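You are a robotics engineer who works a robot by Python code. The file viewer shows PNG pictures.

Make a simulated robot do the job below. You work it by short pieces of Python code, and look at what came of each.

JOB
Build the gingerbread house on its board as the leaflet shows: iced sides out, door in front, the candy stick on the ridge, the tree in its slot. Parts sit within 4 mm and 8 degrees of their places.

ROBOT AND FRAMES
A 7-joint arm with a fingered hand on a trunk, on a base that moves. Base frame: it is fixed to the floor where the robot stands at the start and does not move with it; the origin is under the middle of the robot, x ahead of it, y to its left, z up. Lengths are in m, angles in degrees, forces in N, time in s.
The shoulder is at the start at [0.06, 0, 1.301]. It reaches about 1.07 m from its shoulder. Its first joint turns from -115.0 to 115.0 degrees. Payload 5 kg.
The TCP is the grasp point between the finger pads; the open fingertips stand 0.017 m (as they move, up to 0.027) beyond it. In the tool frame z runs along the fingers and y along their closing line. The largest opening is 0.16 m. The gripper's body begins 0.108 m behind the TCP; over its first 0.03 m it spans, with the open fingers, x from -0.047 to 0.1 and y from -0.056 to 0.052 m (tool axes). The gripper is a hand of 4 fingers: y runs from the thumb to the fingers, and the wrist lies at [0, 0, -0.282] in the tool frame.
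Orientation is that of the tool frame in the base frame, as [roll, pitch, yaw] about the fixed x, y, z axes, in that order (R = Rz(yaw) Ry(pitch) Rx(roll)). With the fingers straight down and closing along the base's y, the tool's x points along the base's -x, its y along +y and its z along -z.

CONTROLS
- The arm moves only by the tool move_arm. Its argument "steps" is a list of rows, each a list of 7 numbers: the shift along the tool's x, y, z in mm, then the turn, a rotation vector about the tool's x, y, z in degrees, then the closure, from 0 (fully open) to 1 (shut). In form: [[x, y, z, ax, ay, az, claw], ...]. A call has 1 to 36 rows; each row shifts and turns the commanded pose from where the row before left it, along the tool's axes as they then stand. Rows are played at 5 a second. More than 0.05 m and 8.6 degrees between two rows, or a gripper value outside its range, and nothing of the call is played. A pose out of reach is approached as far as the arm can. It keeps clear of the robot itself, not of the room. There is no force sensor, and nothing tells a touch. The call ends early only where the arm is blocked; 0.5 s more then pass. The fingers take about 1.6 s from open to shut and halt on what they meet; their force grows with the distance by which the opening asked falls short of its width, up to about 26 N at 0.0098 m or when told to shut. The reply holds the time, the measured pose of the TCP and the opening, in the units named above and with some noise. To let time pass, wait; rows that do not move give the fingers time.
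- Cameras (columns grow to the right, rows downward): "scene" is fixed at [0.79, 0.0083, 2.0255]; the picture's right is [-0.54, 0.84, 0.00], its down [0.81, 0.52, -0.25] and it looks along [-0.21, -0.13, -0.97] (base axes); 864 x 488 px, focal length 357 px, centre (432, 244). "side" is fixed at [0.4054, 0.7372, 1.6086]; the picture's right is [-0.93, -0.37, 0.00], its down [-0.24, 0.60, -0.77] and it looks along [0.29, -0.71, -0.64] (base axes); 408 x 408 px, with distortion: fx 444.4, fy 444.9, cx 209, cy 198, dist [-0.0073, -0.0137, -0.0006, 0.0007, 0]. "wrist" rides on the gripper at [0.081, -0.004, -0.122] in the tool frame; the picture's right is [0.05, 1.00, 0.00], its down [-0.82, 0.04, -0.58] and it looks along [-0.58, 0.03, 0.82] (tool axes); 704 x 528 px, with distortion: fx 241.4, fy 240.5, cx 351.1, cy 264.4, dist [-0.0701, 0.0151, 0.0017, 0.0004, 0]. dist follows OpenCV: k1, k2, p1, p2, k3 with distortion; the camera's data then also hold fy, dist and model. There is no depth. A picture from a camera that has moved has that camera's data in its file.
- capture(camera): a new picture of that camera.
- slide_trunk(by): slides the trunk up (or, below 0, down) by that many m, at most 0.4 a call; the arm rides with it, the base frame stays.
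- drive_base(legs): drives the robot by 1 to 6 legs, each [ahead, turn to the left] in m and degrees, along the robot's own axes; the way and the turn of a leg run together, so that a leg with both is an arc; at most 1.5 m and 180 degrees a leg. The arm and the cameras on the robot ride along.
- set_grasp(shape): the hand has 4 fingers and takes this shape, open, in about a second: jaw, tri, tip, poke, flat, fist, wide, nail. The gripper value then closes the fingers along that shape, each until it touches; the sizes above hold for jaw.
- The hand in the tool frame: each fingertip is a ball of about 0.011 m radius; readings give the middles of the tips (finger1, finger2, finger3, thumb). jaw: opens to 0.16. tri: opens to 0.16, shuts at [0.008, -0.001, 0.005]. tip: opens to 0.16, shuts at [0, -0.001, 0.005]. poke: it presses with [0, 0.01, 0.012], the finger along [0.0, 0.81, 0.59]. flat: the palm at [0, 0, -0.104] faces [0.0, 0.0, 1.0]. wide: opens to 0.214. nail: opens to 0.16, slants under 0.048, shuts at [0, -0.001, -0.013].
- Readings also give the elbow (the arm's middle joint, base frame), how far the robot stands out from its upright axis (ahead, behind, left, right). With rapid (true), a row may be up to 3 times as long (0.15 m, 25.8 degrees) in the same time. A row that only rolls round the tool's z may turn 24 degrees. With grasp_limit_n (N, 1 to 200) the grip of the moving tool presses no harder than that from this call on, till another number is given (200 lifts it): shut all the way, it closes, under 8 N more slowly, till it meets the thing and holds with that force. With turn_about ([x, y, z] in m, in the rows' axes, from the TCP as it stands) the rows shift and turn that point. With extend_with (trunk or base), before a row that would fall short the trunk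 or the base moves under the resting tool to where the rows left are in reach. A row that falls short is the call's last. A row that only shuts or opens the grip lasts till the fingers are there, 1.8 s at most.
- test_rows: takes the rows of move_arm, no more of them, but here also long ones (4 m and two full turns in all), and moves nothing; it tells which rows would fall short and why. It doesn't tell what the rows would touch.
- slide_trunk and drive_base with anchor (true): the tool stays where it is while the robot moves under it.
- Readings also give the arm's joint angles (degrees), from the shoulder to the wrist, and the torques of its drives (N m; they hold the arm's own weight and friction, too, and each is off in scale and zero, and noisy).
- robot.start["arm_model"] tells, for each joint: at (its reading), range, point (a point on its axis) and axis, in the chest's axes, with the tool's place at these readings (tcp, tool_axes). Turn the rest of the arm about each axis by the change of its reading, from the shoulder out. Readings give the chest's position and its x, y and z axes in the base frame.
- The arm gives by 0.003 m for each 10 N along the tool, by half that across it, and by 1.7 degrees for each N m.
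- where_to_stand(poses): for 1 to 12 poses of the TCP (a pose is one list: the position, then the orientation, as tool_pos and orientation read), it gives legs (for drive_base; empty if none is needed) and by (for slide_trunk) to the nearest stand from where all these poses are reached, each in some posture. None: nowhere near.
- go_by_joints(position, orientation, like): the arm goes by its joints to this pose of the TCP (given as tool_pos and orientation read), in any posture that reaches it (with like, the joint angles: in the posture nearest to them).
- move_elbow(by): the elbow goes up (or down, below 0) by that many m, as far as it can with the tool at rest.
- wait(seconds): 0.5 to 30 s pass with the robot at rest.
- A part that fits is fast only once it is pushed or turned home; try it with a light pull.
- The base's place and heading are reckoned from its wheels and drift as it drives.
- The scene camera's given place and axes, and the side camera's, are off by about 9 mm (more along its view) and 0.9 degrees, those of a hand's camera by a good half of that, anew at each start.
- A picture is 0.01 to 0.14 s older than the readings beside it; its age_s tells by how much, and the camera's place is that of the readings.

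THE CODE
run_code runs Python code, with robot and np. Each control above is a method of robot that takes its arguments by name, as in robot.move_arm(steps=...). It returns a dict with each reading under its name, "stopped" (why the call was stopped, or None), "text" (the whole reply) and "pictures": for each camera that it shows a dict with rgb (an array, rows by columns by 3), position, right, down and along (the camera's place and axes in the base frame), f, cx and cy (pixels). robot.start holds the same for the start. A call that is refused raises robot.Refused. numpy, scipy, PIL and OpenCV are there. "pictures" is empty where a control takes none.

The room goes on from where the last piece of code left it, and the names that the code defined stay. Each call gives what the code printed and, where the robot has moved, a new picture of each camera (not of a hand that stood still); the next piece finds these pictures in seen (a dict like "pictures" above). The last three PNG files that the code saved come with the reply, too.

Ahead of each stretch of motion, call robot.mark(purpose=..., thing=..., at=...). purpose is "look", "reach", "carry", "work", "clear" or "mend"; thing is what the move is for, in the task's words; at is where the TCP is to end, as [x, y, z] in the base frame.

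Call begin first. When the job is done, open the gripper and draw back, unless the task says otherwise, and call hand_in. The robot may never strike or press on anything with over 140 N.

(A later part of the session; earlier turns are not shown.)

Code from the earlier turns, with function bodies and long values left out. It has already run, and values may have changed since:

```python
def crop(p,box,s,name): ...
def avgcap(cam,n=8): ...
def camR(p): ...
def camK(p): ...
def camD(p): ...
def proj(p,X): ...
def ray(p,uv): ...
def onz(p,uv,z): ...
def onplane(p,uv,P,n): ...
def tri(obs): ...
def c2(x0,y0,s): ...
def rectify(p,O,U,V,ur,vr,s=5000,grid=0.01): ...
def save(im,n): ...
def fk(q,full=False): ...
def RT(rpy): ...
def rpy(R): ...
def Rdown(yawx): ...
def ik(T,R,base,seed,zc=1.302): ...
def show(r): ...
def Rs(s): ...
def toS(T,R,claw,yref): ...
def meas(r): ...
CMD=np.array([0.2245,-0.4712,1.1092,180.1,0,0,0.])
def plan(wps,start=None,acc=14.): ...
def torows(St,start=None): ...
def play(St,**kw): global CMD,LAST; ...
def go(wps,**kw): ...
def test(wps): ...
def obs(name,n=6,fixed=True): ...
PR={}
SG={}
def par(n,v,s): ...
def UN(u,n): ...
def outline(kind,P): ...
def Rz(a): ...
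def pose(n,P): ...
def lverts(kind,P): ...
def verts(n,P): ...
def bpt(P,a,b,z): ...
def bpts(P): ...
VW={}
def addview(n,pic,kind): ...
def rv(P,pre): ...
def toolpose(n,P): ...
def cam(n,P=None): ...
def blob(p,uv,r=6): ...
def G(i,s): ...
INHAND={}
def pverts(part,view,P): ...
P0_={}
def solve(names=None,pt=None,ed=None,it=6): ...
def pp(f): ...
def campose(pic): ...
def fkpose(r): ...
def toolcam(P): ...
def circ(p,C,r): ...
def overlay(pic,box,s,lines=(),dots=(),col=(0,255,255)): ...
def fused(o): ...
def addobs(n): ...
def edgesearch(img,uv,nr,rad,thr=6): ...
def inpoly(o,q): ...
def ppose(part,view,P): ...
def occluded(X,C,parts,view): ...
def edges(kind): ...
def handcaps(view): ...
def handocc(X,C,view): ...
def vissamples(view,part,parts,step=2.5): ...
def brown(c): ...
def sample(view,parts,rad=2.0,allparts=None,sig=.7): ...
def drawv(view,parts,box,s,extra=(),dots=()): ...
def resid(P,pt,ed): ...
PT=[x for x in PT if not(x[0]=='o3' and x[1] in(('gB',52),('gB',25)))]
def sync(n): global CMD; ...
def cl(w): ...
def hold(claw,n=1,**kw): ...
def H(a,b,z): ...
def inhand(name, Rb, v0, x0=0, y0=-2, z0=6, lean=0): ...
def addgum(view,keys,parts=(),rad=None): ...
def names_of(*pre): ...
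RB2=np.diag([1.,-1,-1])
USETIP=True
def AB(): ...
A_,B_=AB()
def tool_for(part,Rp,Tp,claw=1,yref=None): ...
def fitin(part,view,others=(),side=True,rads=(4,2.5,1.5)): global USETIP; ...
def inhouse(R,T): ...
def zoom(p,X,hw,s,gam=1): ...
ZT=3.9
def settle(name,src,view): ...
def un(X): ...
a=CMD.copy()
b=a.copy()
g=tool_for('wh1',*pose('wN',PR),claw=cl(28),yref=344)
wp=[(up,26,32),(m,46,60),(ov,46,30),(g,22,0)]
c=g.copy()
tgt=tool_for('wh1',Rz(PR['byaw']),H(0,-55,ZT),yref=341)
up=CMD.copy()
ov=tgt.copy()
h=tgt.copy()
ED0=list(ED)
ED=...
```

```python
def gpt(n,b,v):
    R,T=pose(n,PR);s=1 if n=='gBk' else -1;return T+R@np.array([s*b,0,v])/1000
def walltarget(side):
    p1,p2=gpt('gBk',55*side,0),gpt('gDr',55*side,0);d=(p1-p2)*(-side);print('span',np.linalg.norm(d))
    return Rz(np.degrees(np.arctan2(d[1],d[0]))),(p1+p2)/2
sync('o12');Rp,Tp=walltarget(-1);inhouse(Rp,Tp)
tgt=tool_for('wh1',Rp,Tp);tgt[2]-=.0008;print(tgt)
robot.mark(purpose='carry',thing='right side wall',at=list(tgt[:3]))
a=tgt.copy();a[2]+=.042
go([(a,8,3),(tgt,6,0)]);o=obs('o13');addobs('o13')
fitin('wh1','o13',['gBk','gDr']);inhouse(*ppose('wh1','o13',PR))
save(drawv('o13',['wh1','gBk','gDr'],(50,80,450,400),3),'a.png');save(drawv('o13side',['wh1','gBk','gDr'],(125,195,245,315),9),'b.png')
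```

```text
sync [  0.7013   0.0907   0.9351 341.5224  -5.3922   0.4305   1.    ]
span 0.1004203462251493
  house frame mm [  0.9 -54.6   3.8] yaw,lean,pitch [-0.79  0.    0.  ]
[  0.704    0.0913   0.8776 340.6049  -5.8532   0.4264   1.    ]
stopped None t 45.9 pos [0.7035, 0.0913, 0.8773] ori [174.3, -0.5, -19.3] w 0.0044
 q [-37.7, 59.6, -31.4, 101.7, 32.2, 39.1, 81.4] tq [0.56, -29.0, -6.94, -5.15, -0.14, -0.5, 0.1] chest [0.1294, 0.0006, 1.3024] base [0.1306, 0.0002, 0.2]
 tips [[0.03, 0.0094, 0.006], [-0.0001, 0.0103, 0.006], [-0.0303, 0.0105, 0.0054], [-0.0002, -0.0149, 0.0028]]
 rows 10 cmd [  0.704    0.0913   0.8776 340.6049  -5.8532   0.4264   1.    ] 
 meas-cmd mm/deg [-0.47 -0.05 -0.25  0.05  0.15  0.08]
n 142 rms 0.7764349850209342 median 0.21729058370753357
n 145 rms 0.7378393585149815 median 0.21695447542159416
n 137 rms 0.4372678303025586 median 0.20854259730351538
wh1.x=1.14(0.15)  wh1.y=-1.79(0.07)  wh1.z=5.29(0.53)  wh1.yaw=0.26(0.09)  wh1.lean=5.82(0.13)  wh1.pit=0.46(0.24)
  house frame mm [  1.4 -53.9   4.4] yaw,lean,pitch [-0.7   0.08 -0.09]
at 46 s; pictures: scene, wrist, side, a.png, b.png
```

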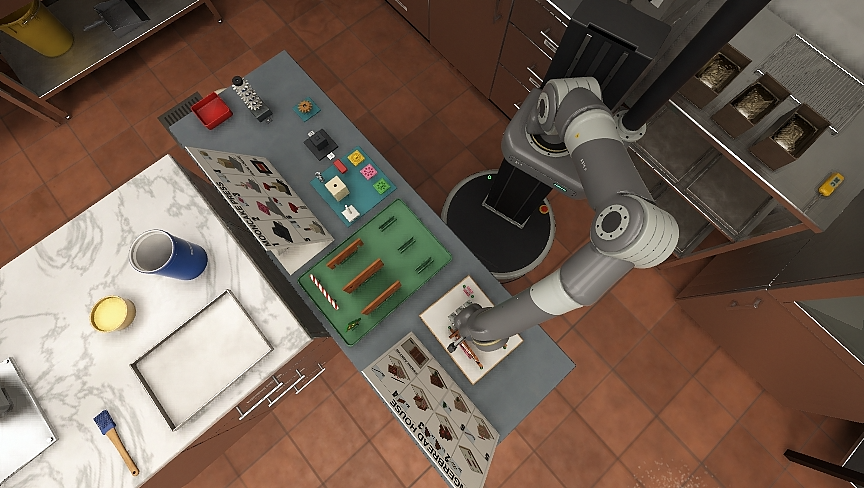

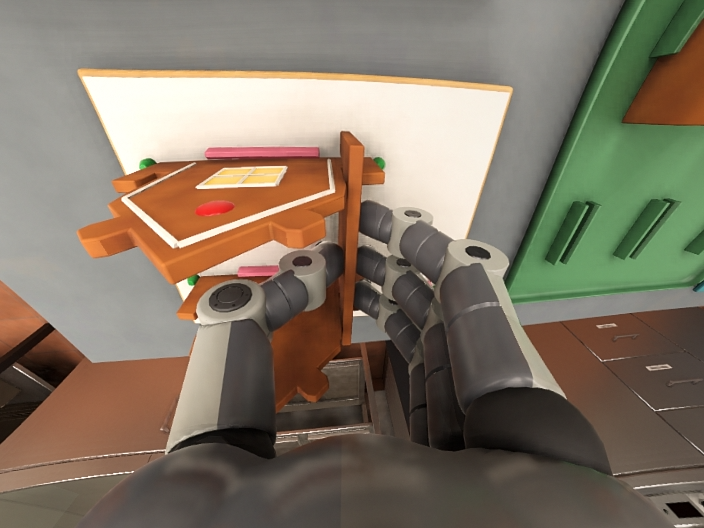

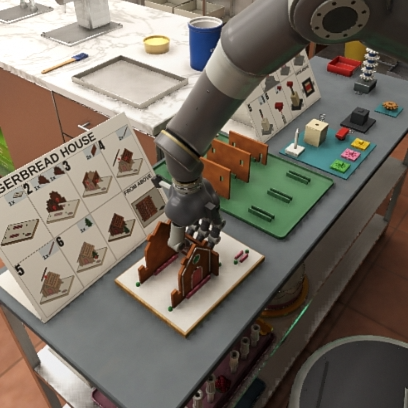

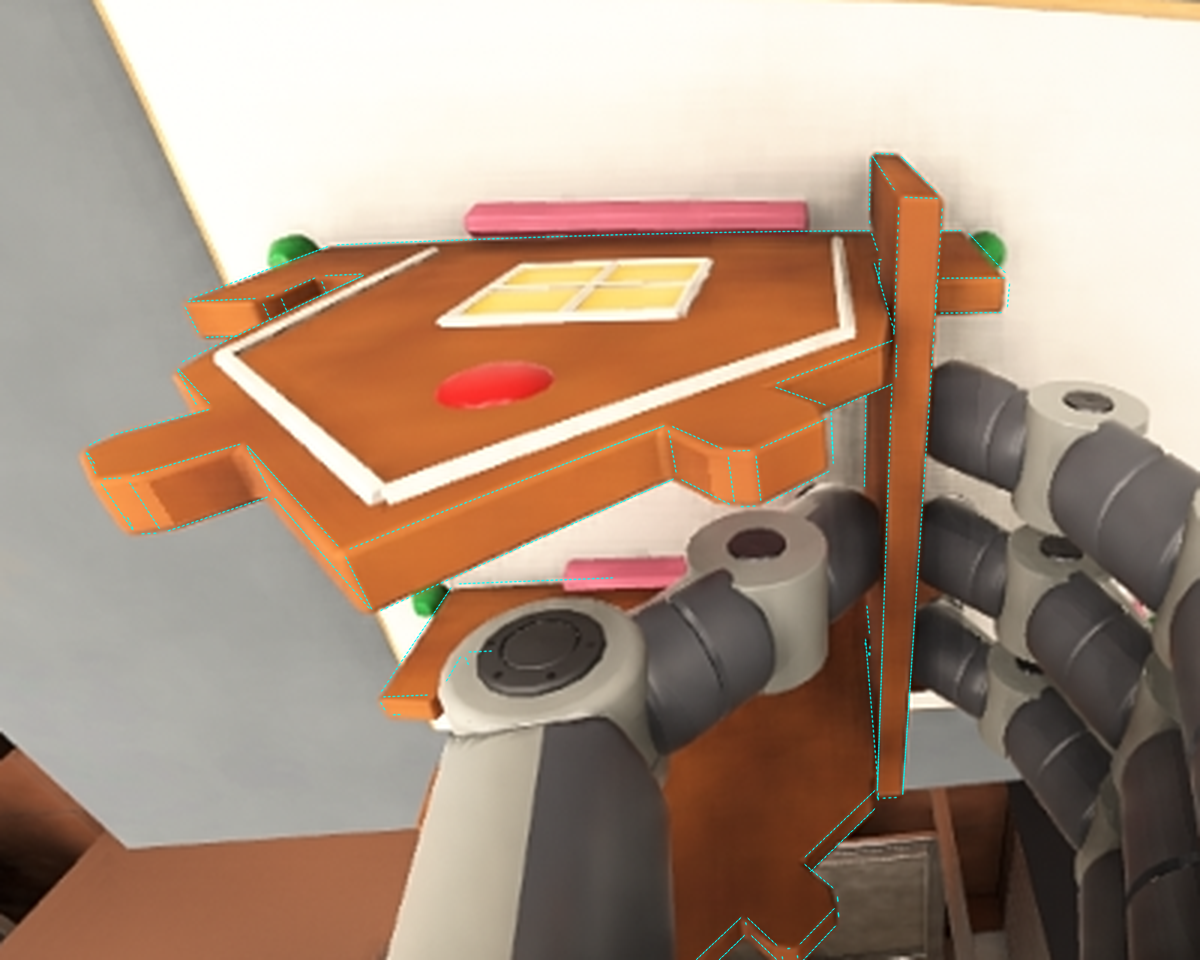

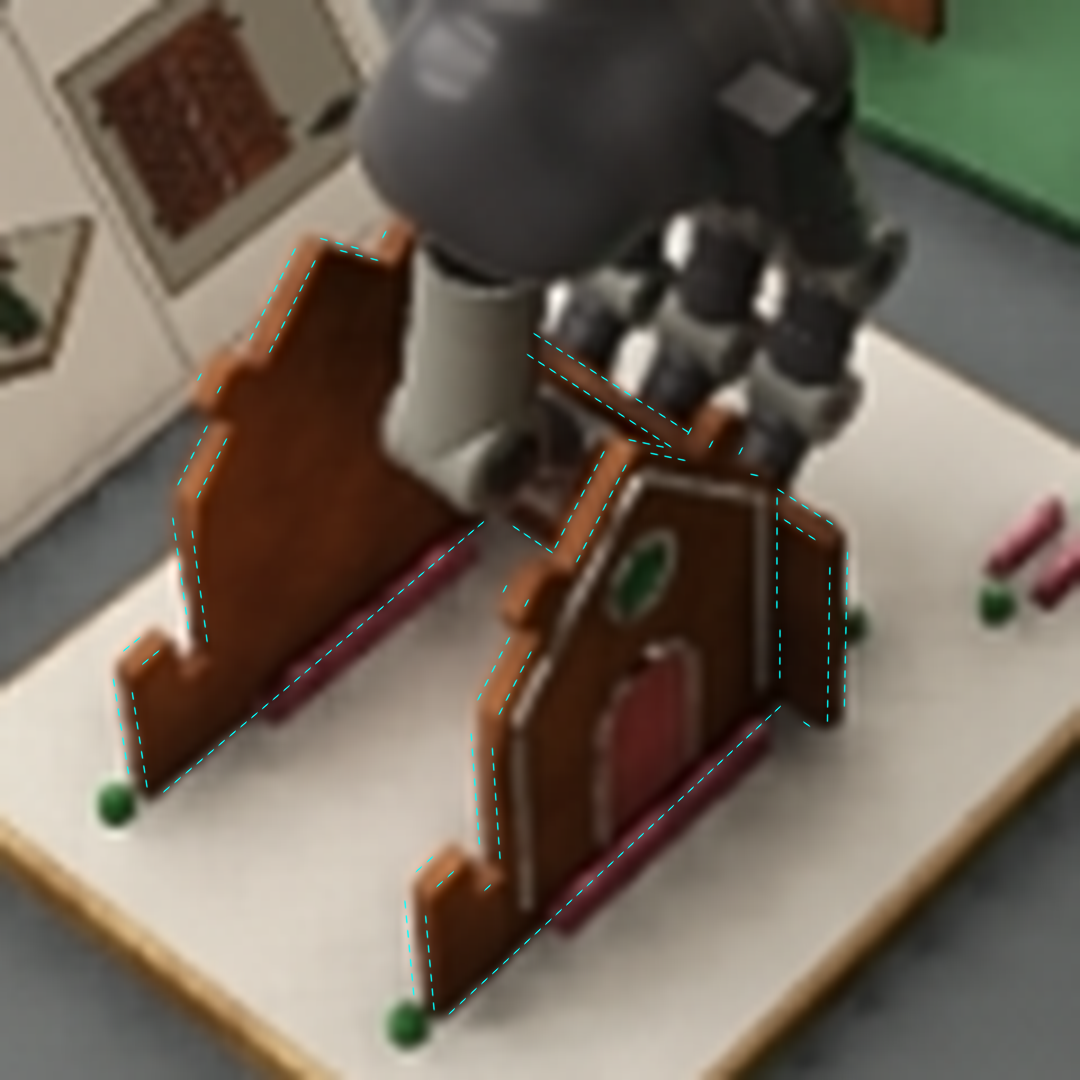

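```python
settle('wR','wh1','o13');sync('o13')
robot.mark(purpose='clear',thing='right side wall',at=[0.704,0.091,0.95])
a=CMD.copy();a[6]=cl(14);b=a.copy();b[6]=cl(32)
play(np.array([a,b,b]))
inhand('wh2',RB2,55,y0=-1.7,z0=6,lean=5)
g=tool_for('wh2',*pose('wF',PR),claw=cl(26),yref=344);print(g)
robot.mark(purpose='reach',thing='left side wall',at=list(g[:3]))
up=b.copy();up[2]=.965;up[6]=cl(36)
ov=g.copy();ov[2]=.955;ov[6]=cl(36)
wp=[(up,26,40),(ov,46,40),(g,22,0)];St=plan(wp);print(np.round([un(s[:3]) for s in St]))
c=g.copy();c[6]=1
play(np.vstack([St,c]));o=obs('o14');addobs('o14')
fitin('wh2','o14',['rA','rB'],rads=(3,2))
save(drawv('o14',['wh2','rB','rA'],(0,0,704,400),2),'a.png')
```

```text
sync [  0.7044   0.0919   0.8782 340.6045  -5.732    0.5789   1.    ]
stopped None t 47.6 pos [0.7046, 0.0895, 0.877] ori [174.3, -0.4, -19.3] w 0.032
 q [-37.5, 59.7, -31.3, 101.5, 32.1, 39.3, 81.3] tq [-0.32, -30.36, -6.86, -4.36, -0.11, -0.07, 0.1] chest [0.1299, 0.0006, 1.3024] base [0.1307, 0.0002, 0.2]
 tips [[0.0301, 0.0249, 0.0072], [-0.0003, 0.0264, 0.0058], [-0.0297, 0.027, 0.0062], [0.0004, -0.028, 0.0038]]
 rows 3 cmd [  0.7044   0.0919   0.8782 340.6045  -5.732    0.5789   0.8   ] 
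 meas-cmd mm/deg [ 0.22 -2.36 -1.23  0.06  0.03 -0.18]
[  0.7315  -0.3759   0.864  344.3017  -4.9759   0.0153   0.8375]
[[ 651.  284.  888.]
 [ 651.  284.  911.]
 [ 652.  282.  937.]
 [ 659.  263.  962.]
 [ 673.  221.  964.]
 [ 688.  178.  963.]
 [ 704.  135.  962.]
 [ 719.   92.  961.]
 [ 734.   49.  960.]
 [ 749.    6.  959.]
 [ 764.  -37.  958.]
 [ 779.  -80.  957.]
 [ 794. -122.  956.]
 [ 805. -153.  940.]
 [ 807. -158.  915.]
 [ 807. -158.  893.]
 [ 807. -158.  873.]
 [ 807. -158.  864.]]
stopped None t 53.1 pos [0.7315, -0.3767, 0.8636] ori [174.9, 0.2, -15.8] w 0.0026
 q [14.8, 70.8, -29.6, 74.0, 21.7, 49.7, 40.8] tq [0.08, -35.28, -6.65, -7.17, -0.07, -0.2, 0.17] chest [0.1299, 0.0002, 1.3023] base [0.1307, 0.0002, 0.2]
 tips [[0.0302, 0.011, 0.0067], [0.0004, 0.0114, 0.007], [-0.0303, 0.0112, 0.0063], [-0.0001, -0.0169, 0.0031]]
 rows 19 cmd [  0.7315  -0.3759   0.864  344.3017  -4.9759   0.0153   1.    ] 
 meas-cmd mm/deg [ 0.03 -0.81 -0.39 -0.08 -0.12 -0.22]
n 200 rms 0.7198918421189723 median 0.22769632849690524
n 202 rms 0.6414711612648765 median 0.2250083992931739
wh2.x=0.01(0.14)  wh2.y=-1.73(0.05)  wh2.z=5.23(0.44)  wh2.yaw=-0.61(0.06)  wh2.lean=5.42(0.10)  wh2.pit=0.01(0.23)
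at 53 s; pictures: scene, wrist, side, a.png
```

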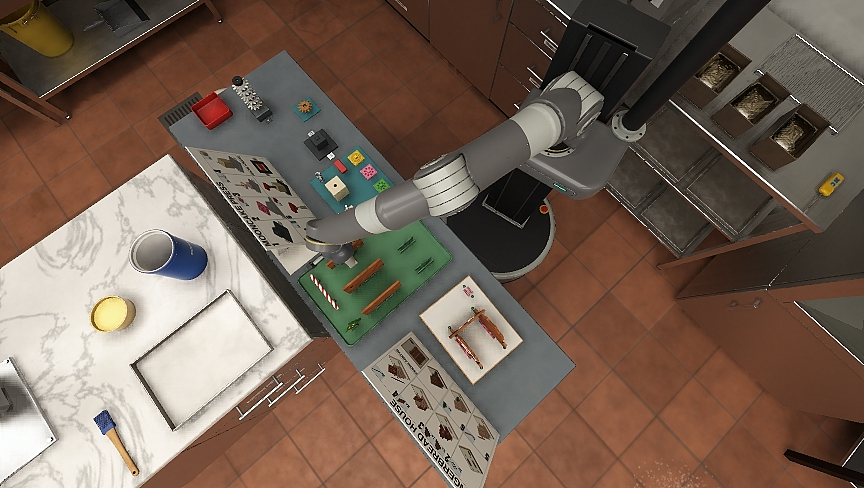

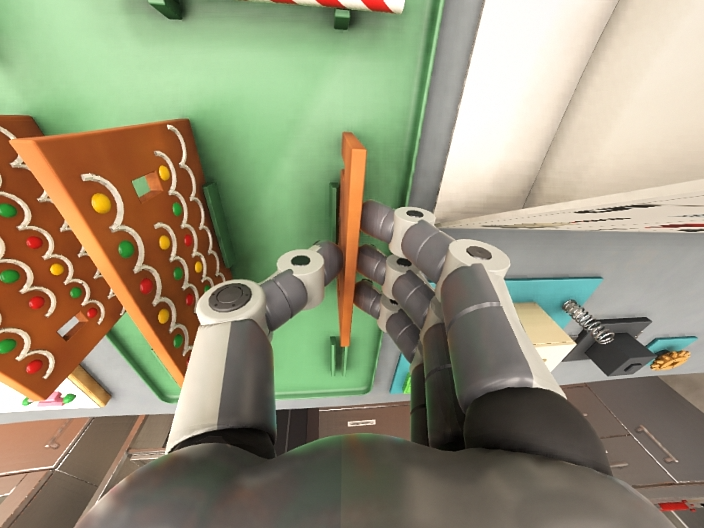

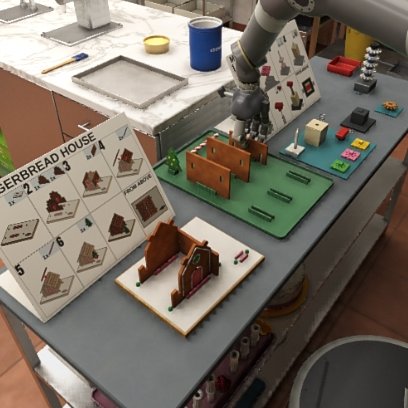

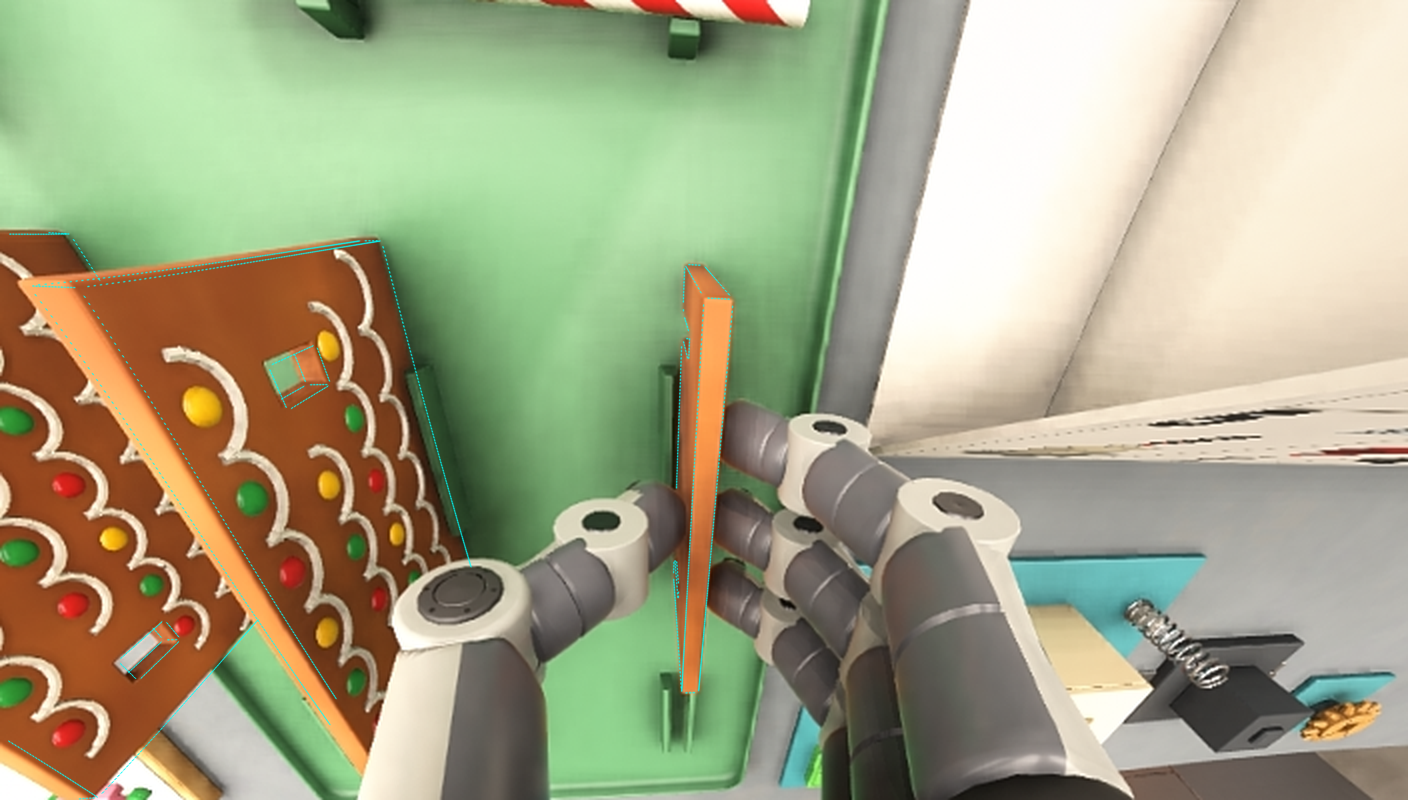

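```python
sync('o14')
Rp,Tp=walltarget(1)
tgt=tool_for('wh2',Rp,Tp,yref=521);print(tgt)
robot.mark(purpose='carry',thing='left side wall',at=list(tgt[:3]))
up=CMD.copy();up[2]=1.005
ov=tgt.copy();ov[2]=1.04;ov[:3]+=B_*.012
h=tgt.copy();h[2]+=.057;h[:3]+=B_*.004
wp=[(up,26,45),(ov,46,40),(h,22,0)];St=plan(wp);print(np.round([np.r_[un(s[:3]),s[3]] for s in St]));print(robot.test_rows(steps=torows(St))['text'])
```

```text
sync [  0.7315  -0.3761   0.8635 344.1867  -5.1407  -0.2041   1.    ]
span 0.09943192755191751
[  0.7391   0.1982   0.8776 521.4336  -5.4227  -0.0462   1.    ]
[[ 807. -158.  873.  344.]
 [ 807. -158.  896.  344.]
 [ 807. -158.  922.  344.]
 [ 807. -158.  948.  344.]
 [ 807. -158.  974.  344.]
 [ 803. -145. 1003.  348.]
 [ 797. -120. 1007.  356.]
 [ 790.  -94. 1009.  365.]
 [ 783.  -68. 1011.  373.]
 [ 776.  -42. 1012.  381.]
 [ 769.  -16. 1014.  389.]
 [ 762.   10. 1015.  397.]
 [ 755.   36. 1017.  405.]
 [ 748.   62. 1019.  413.]
 [ 741.   88. 1020.  421.]
 [ 734.  114. 1022.  430.]
 [ 727.  140. 1024.  438.]
 [ 720.  166. 1025.  446.]
 [ 713.  192. 1027.  454.]
 [ 706.  218. 1028.  462.]
 [ 699.  244. 1030.  470.]
 [ 692.  270. 1032.  478.]
 [ 686.  296. 1033.  487.]
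 [ 678.  322. 1035.  495.]
 [ 672.  348. 1036.  503.]
 [ 665.  374. 1038.  511.]
 [ 658.  397. 1034.  518.]
 [ 656.  405. 1008.  521.]
 [ 656.  403.  986.  521.]
 [ 655.  402.  964.  521.]
 [ 655.  400.  943.  521.]
 [ 655.  399.  935.  521.]]
every row is in reach
fingertips at the last pose, as now bent (base frame): [[0.714, 0.222, 0.928], [0.743, 0.213, 0.928], [0.771, 0.203, 0.928], [0.734, 0.187, 0.929]]
at 53 s; pictures: scene, wrist, side
```

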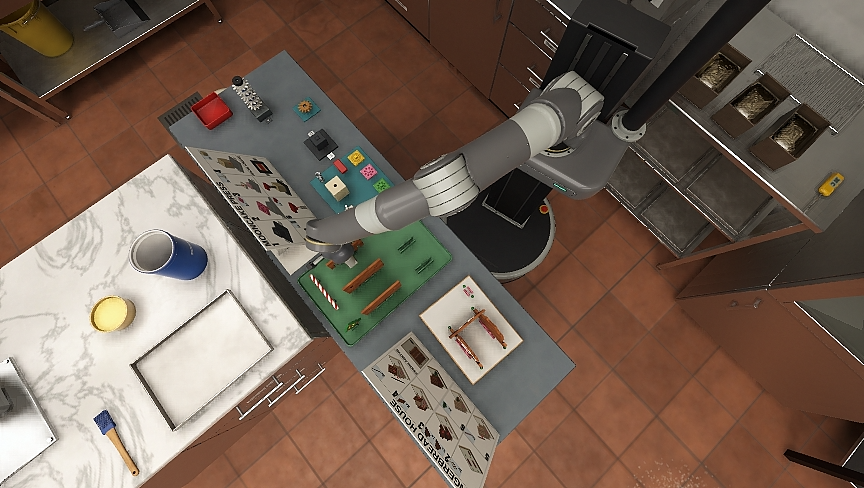

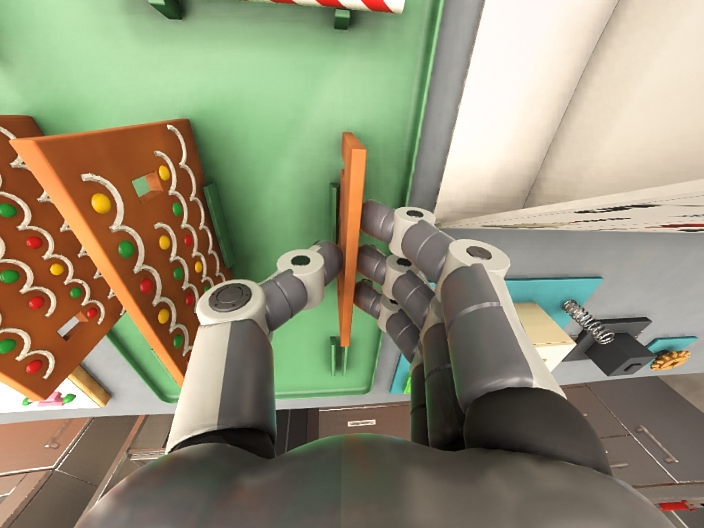

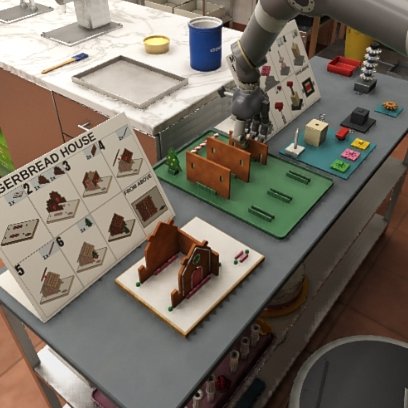

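```python
play(St);o=obs('o15');addobs('o15')
fitin('wh2','o15',['gBk','gDr','wR']);inhouse(*ppose('wh2','o15',PR))
HS=['gBk','gDr','wR']
save(drawv('o15',['wh2']+HS,(100,50,450,380),4),'a.png');save(drawv('o15side',['wh2']+HS,(115,195,235,320),9),'b.png')
```

```text
stopped None t 60.0 pos [0.7396, 0.201, 0.9331] ori [174.4, 0.1, 161.6] w 0.0015
 q [-8.7, 50.2, 12.2, 97.3, -18.6, 34.9, -55.7] tq [-0.54, -32.06, 2.3, -7.12, 0.11, -0.24, 0.17] chest [0.1298, 0.0005, 1.3019] base [0.1307, 0.0002, 0.2]
 tips [[0.0302, 0.011, 0.0067], [0.0, 0.0118, 0.0056], [-0.0303, 0.0112, 0.0063], [0.0005, -0.0143, 0.004]]
 rows 32 cmd [  0.7404   0.202    0.9346 521.4336  -5.4227  -0.0462   1.    ] 
 meas-cmd mm/deg [-0.8  -0.96 -1.49  0.18 -0.18 -0.05]
n 204 rms 1.5830577464748217 median 0.31686149340919445
n 205 rms 0.7895555089305991 median 0.25717162044079644
n 196 rms 0.49433387900032943 median 0.22467802913378176
wh2.x=0.14(0.14)  wh2.y=-0.45(0.05)  wh2.z=3.70(0.37)  wh2.yaw=0.59(0.06)  wh2.lean=6.20(0.10)  wh2.pit=-0.44(0.21)
  house frame mm [-1.6 60.  62.5] yaw,lean,pitch [-179.57    0.56   -0.25]
at 60 s; pictures: scene, wrist, side, a.png, b.png
```

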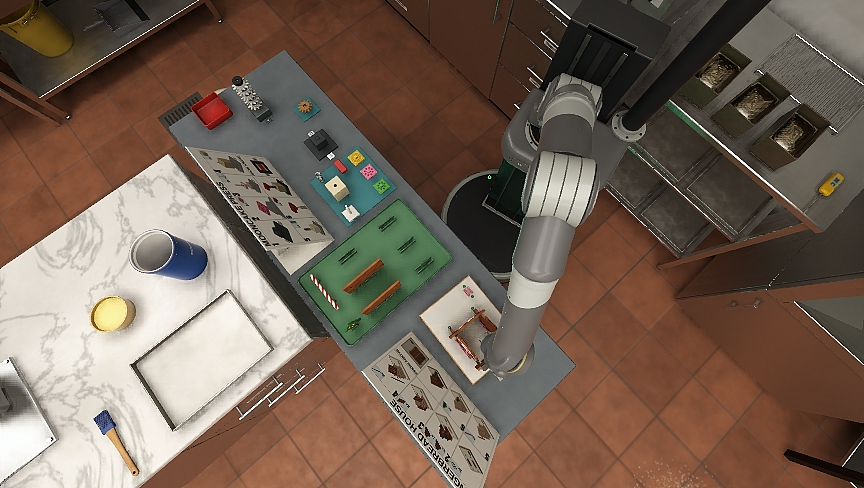

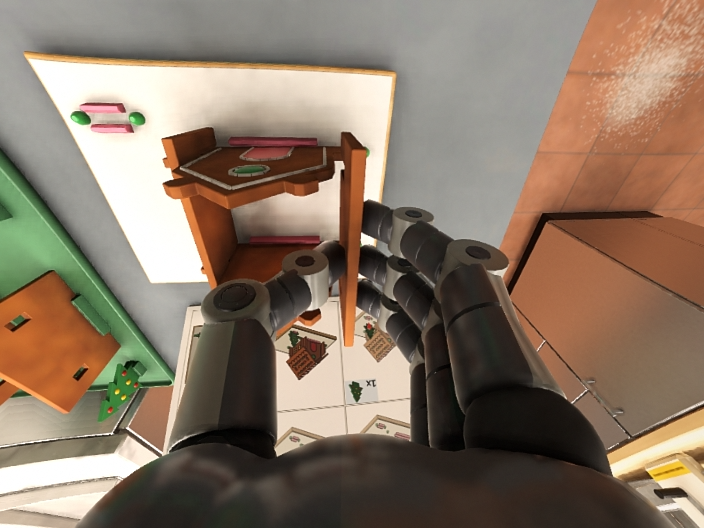

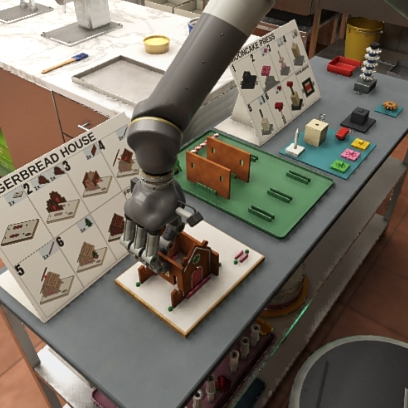

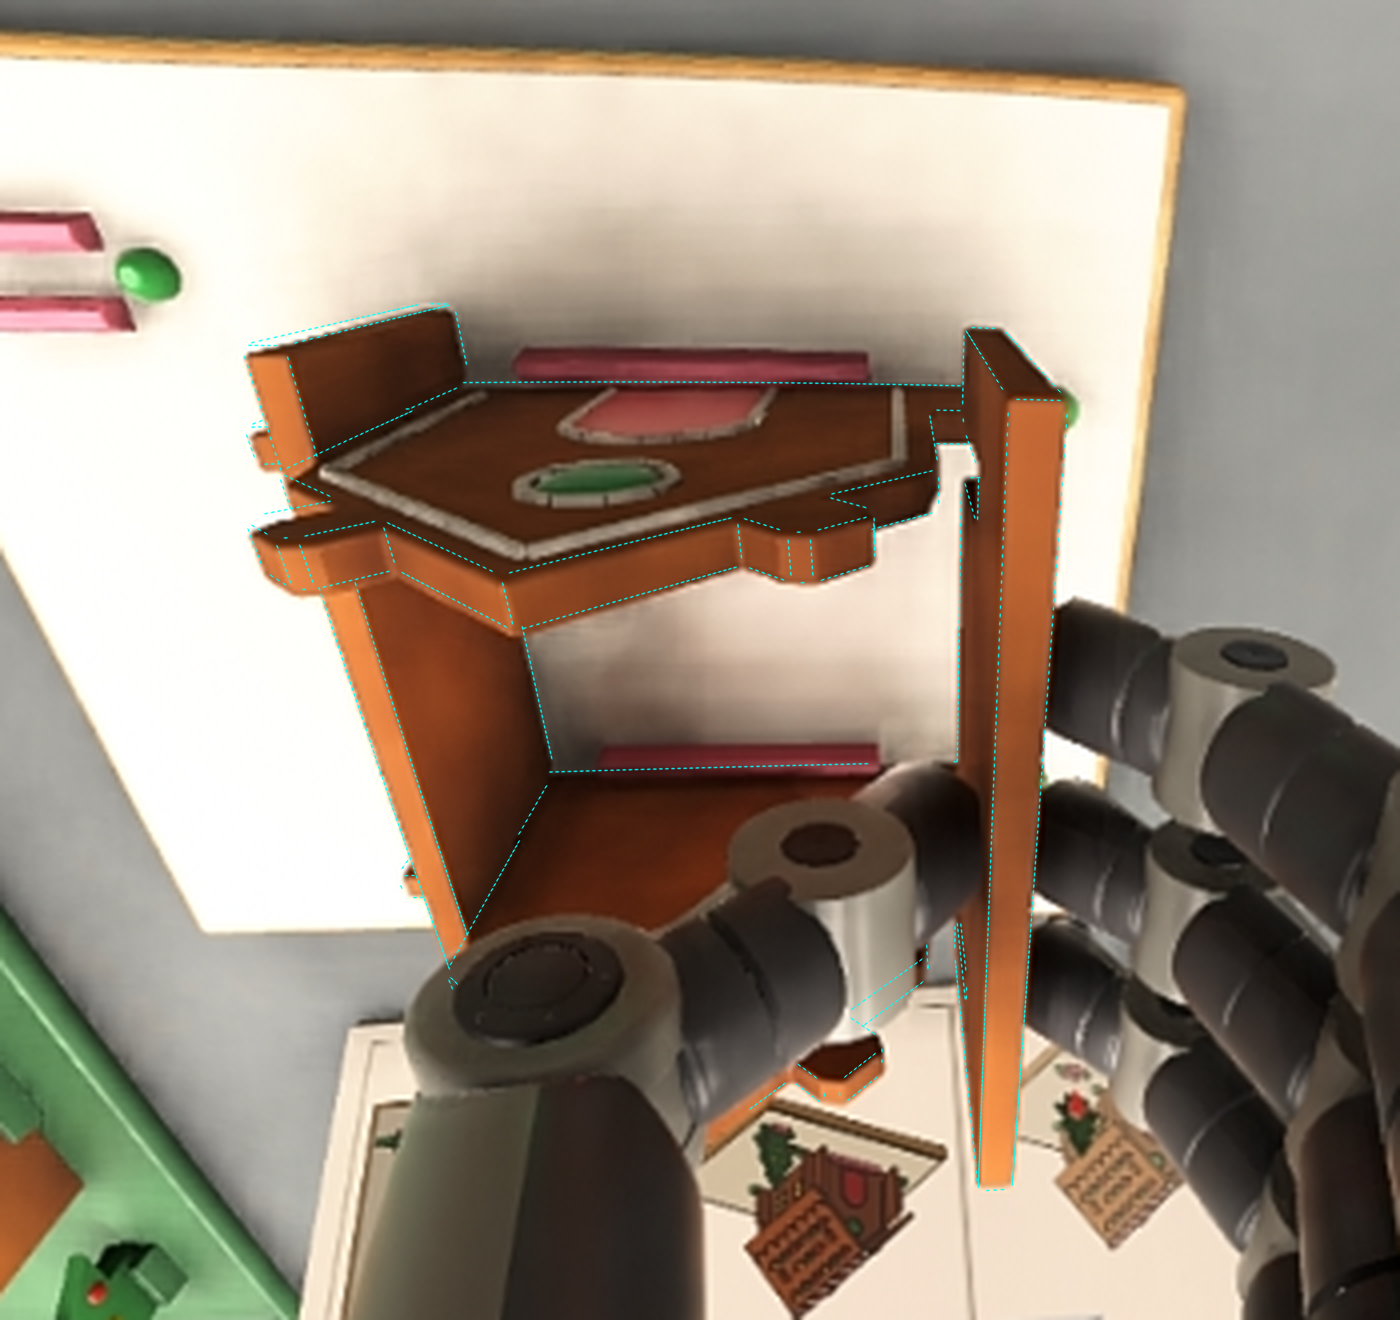

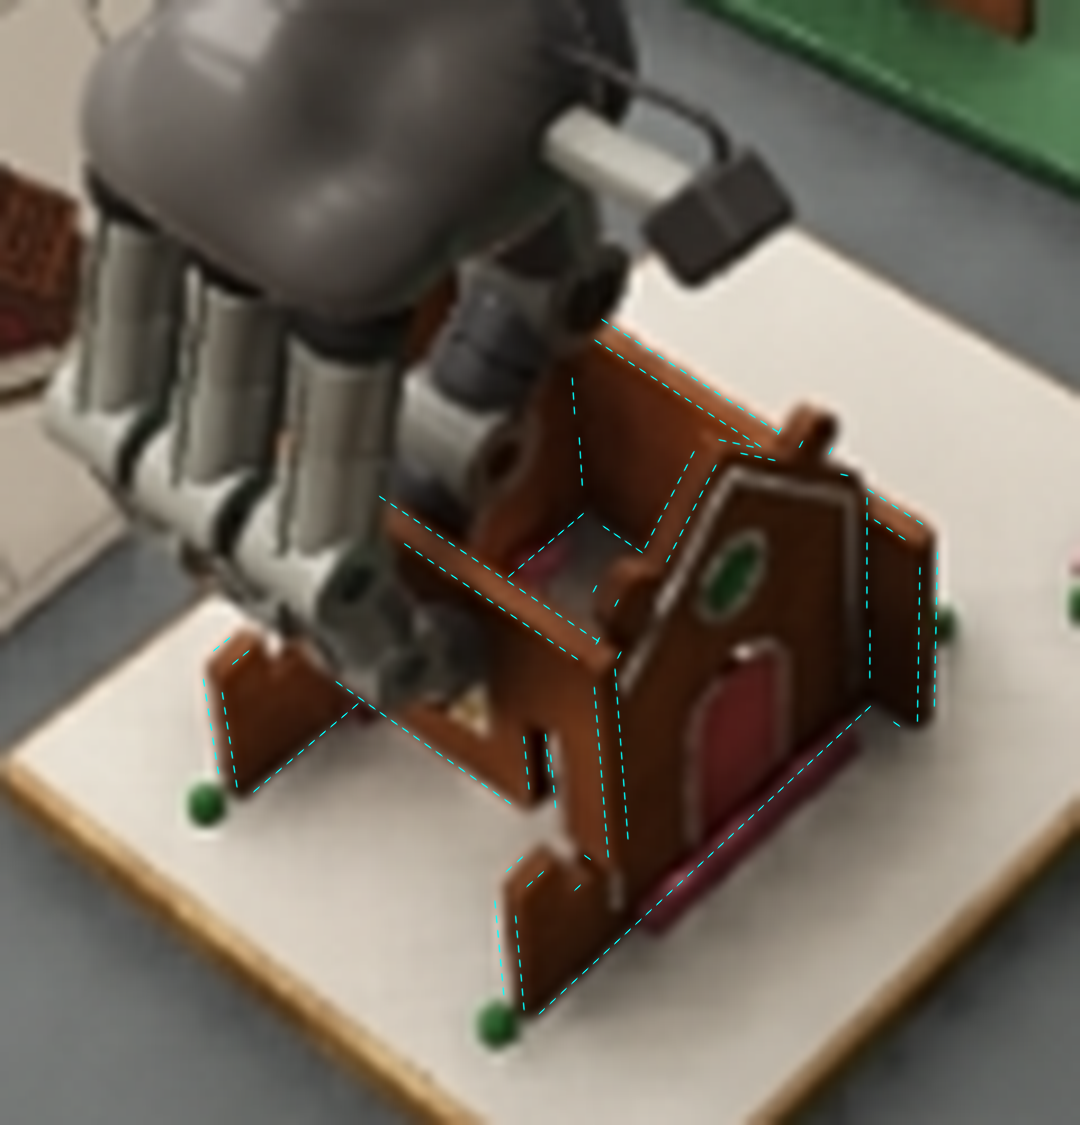

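```python
def refit(views,parts,fixed=(),extra=(),rads=(3,1.8),gum=True,sides=()):
    global USETIP
    USETIP=False
    for n in parts:
        if n not in INHAND:
            for k in('x','y','yaw'):P0_[n+'.'+k]=PR[n+'.'+k]
    for rad in rads:
        e=[]
        for v,ps in views.items(): e+=sample(v,ps,rad if VW[v]['kind']=='w' else min(rad,2),list(ps)+list(fixed),sig=.7 if VW[v]['kind']=='w' else 1.)
        solve(names_of(*[n+'.' for n in parts],*[v+':' for v in views],*extra),[x for x in PT if x[0] in views],e,3)
    USETIP=True
    for n in parts:
        print(n,end='');inhouse(*ppose(n,[v for v in views if n in views[v]][-1],PR))
        if n in INHAND:pp(lambda k:k.startswith(n+'.'))
    pp(lambda k:k.startswith(tuple(v+':' for v in views)))
addgum('o15',['t1','t2'])
for k,v,s in(('dz',3.8,.7),('lean',0,.5),('pit',0,.05)):PR['wR.'+k]=P0_['wR.'+k]=v;SG['wR.'+k]=s
P0_['wh2.z']=5.7;SG['wh2.z']=.4
refit({'o13':HS,'o14side':HS,'o15':HS+['wh2']},HS+['wh2'])
Rp,Tp=walltarget(1);inhouse(Rp,Tp)
save(drawv('o15',['wh2']+HS,(150,110,390,360),5),'a.png')
```

```text
o15 t1 [0.8 0.8]; o15 t2 [1.2 0.8]; 
n 1289 rms 1.1317997540370814 median 0.47273815179385276
n 1275 rms 0.7564957700614753 median 0.3564199828836111
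gBk  house frame mm [49.7 -0.1  4.1] yaw,lean,pitch [91.09  0.21 -0.01]
gDr  house frame mm [-49.7   1.    3.9] yaw,lean,pitch [-88.77  -0.06  -0.02]
wR  house frame mm [  1.4 -54.4   4.2] yaw,lean,pitch [-0.63 -0.07 -0.01]
wh2  house frame mm [-1.7 59.9 61. ] yaw,lean,pitch [-179.67    0.69    0.03]
wh2.x=-0.14(0.14)  wh2.y=-0.43(0.05)  wh2.z=5.22(0.32)  wh2.yaw=0.48(0.06)  wh2.lean=6.29(0.10)  wh2.pit=-0.12(0.22)
o13:0=0.04(0.17)  o13:1=-0.33(0.23)  o13:2=-0.28(0.25)  o13:3=0.01(0.05)  o13:4=-0.02(0.07)  o13:5=-0.03(0.06)  o15:0=-0.60(0.20)  o15:1=0.04(0.24)  o15:2=0.06(0.27)  o15:3=-0.03(0.06)  o15:4=0.04(0.06)  o15:5=0.01(0.05)
span 0.09955308301753542
  house frame mm [-1.1 55.4  4. ] yaw,lean,pitch [179.37   0.     0.  ]
at 60 s; pictures: a.png
```

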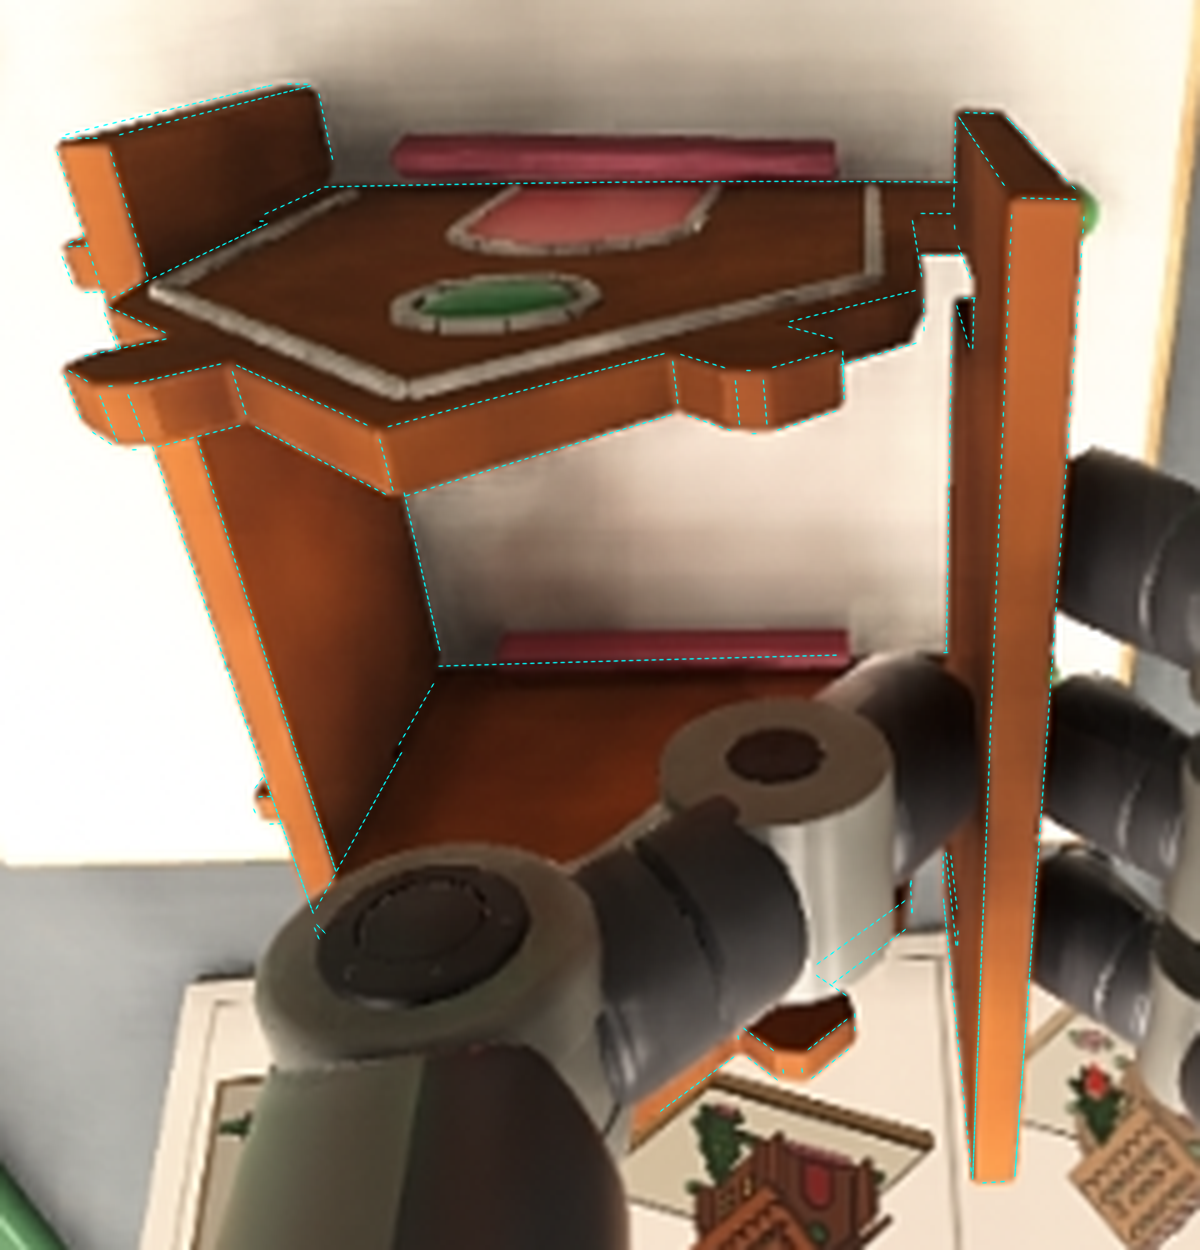

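```python
sync('o15');tgt=tool_for('wh2',Rp,Tp+A_*.0003);tgt[2]=.8770;print(tgt)
robot.mark(purpose='carry',thing='left side wall',at=list(tgt[:3]))
a=tgt.copy();a[2]+=.042
go([(a,8,3),(tgt,6,0)]);o=obs('o16');addobs('o16');addgum('o16',['t1','t2'])
refit({'o16':HS+['wh2']},HS+['wh2'])
save(drawv('o16',['wh2']+HS,(50,80,450,400),3),'a.png');save(drawv('o16side',['wh2']+HS,(115,195,235,320),9),'b.png')
```

```text
sync [  0.739    0.2022   0.9347 521.4973  -5.5991  -0.104    1.    ]
[  0.7383   0.197    0.877  520.5365  -6.293   -0.0645   1.    ]
stopped None t 62.4 pos [0.7387, 0.1965, 0.8768] ori [173.8, 0.1, 160.5] w 0.0015
 q [-8.5, 56.8, 11.4, 95.8, -17.7, 28.6, -53.8] tq [-0.01, -32.57, 1.63, -5.99, 0.12, -0.2, 0.19] chest [0.1297, 0.0005, 1.3019] base [0.1307, 0.0002, 0.2]
 tips [[0.0302, 0.011, 0.0067], [0.0, 0.0118, 0.0056], [-0.0303, 0.0112, 0.0063], [0.0005, -0.0143, 0.004]]
 rows 10 cmd [  0.7383   0.197    0.877  520.5365  -6.293   -0.0645   1.    ] 
 meas-cmd mm/deg [ 0.43 -0.51 -0.2  -0.03  0.09 -0.04]
o16 t1 [ 0.6 -0.8]; o16 t2 [8.2 1.4]; 
n 685 rms 1.3574580790939799 median 0.43695848372931906
n 657 rms 1.0300313841845254 median 0.31556441216056186
gBk  house frame mm [49.2  0.7  4. ] yaw,lean,pitch [91.26  0.05 -0.01]
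gDr  house frame mm [-49.5   1.5   4.1] yaw,lean,pitch [-88.74   0.37   0.  ]
wR  house frame mm [  1.4 -54.5   3.2] yaw,lean,pitch [-0.74 -0.19  0.01]
wh2  house frame mm [-1.  55.1  2.7] yaw,lean,pitch [179.38   0.38  -0.06]
wh2.x=-0.22(0.14)  wh2.y=-0.32(0.07)  wh2.z=5.33(0.33)  wh2.yaw=0.58(0.10)  wh2.lean=6.58(0.14)  wh2.pit=-0.21(0.24)
o16:0=-0.26(0.24)  o16:1=0.01(0.31)  o16:2=0.03(0.31)  o16:3=-0.04(0.05)  o16:4=0.03(0.06)  o16:5=-0.06(0.07)
at 62 s; pictures: scene, wrist, side, a.png, b.png
```

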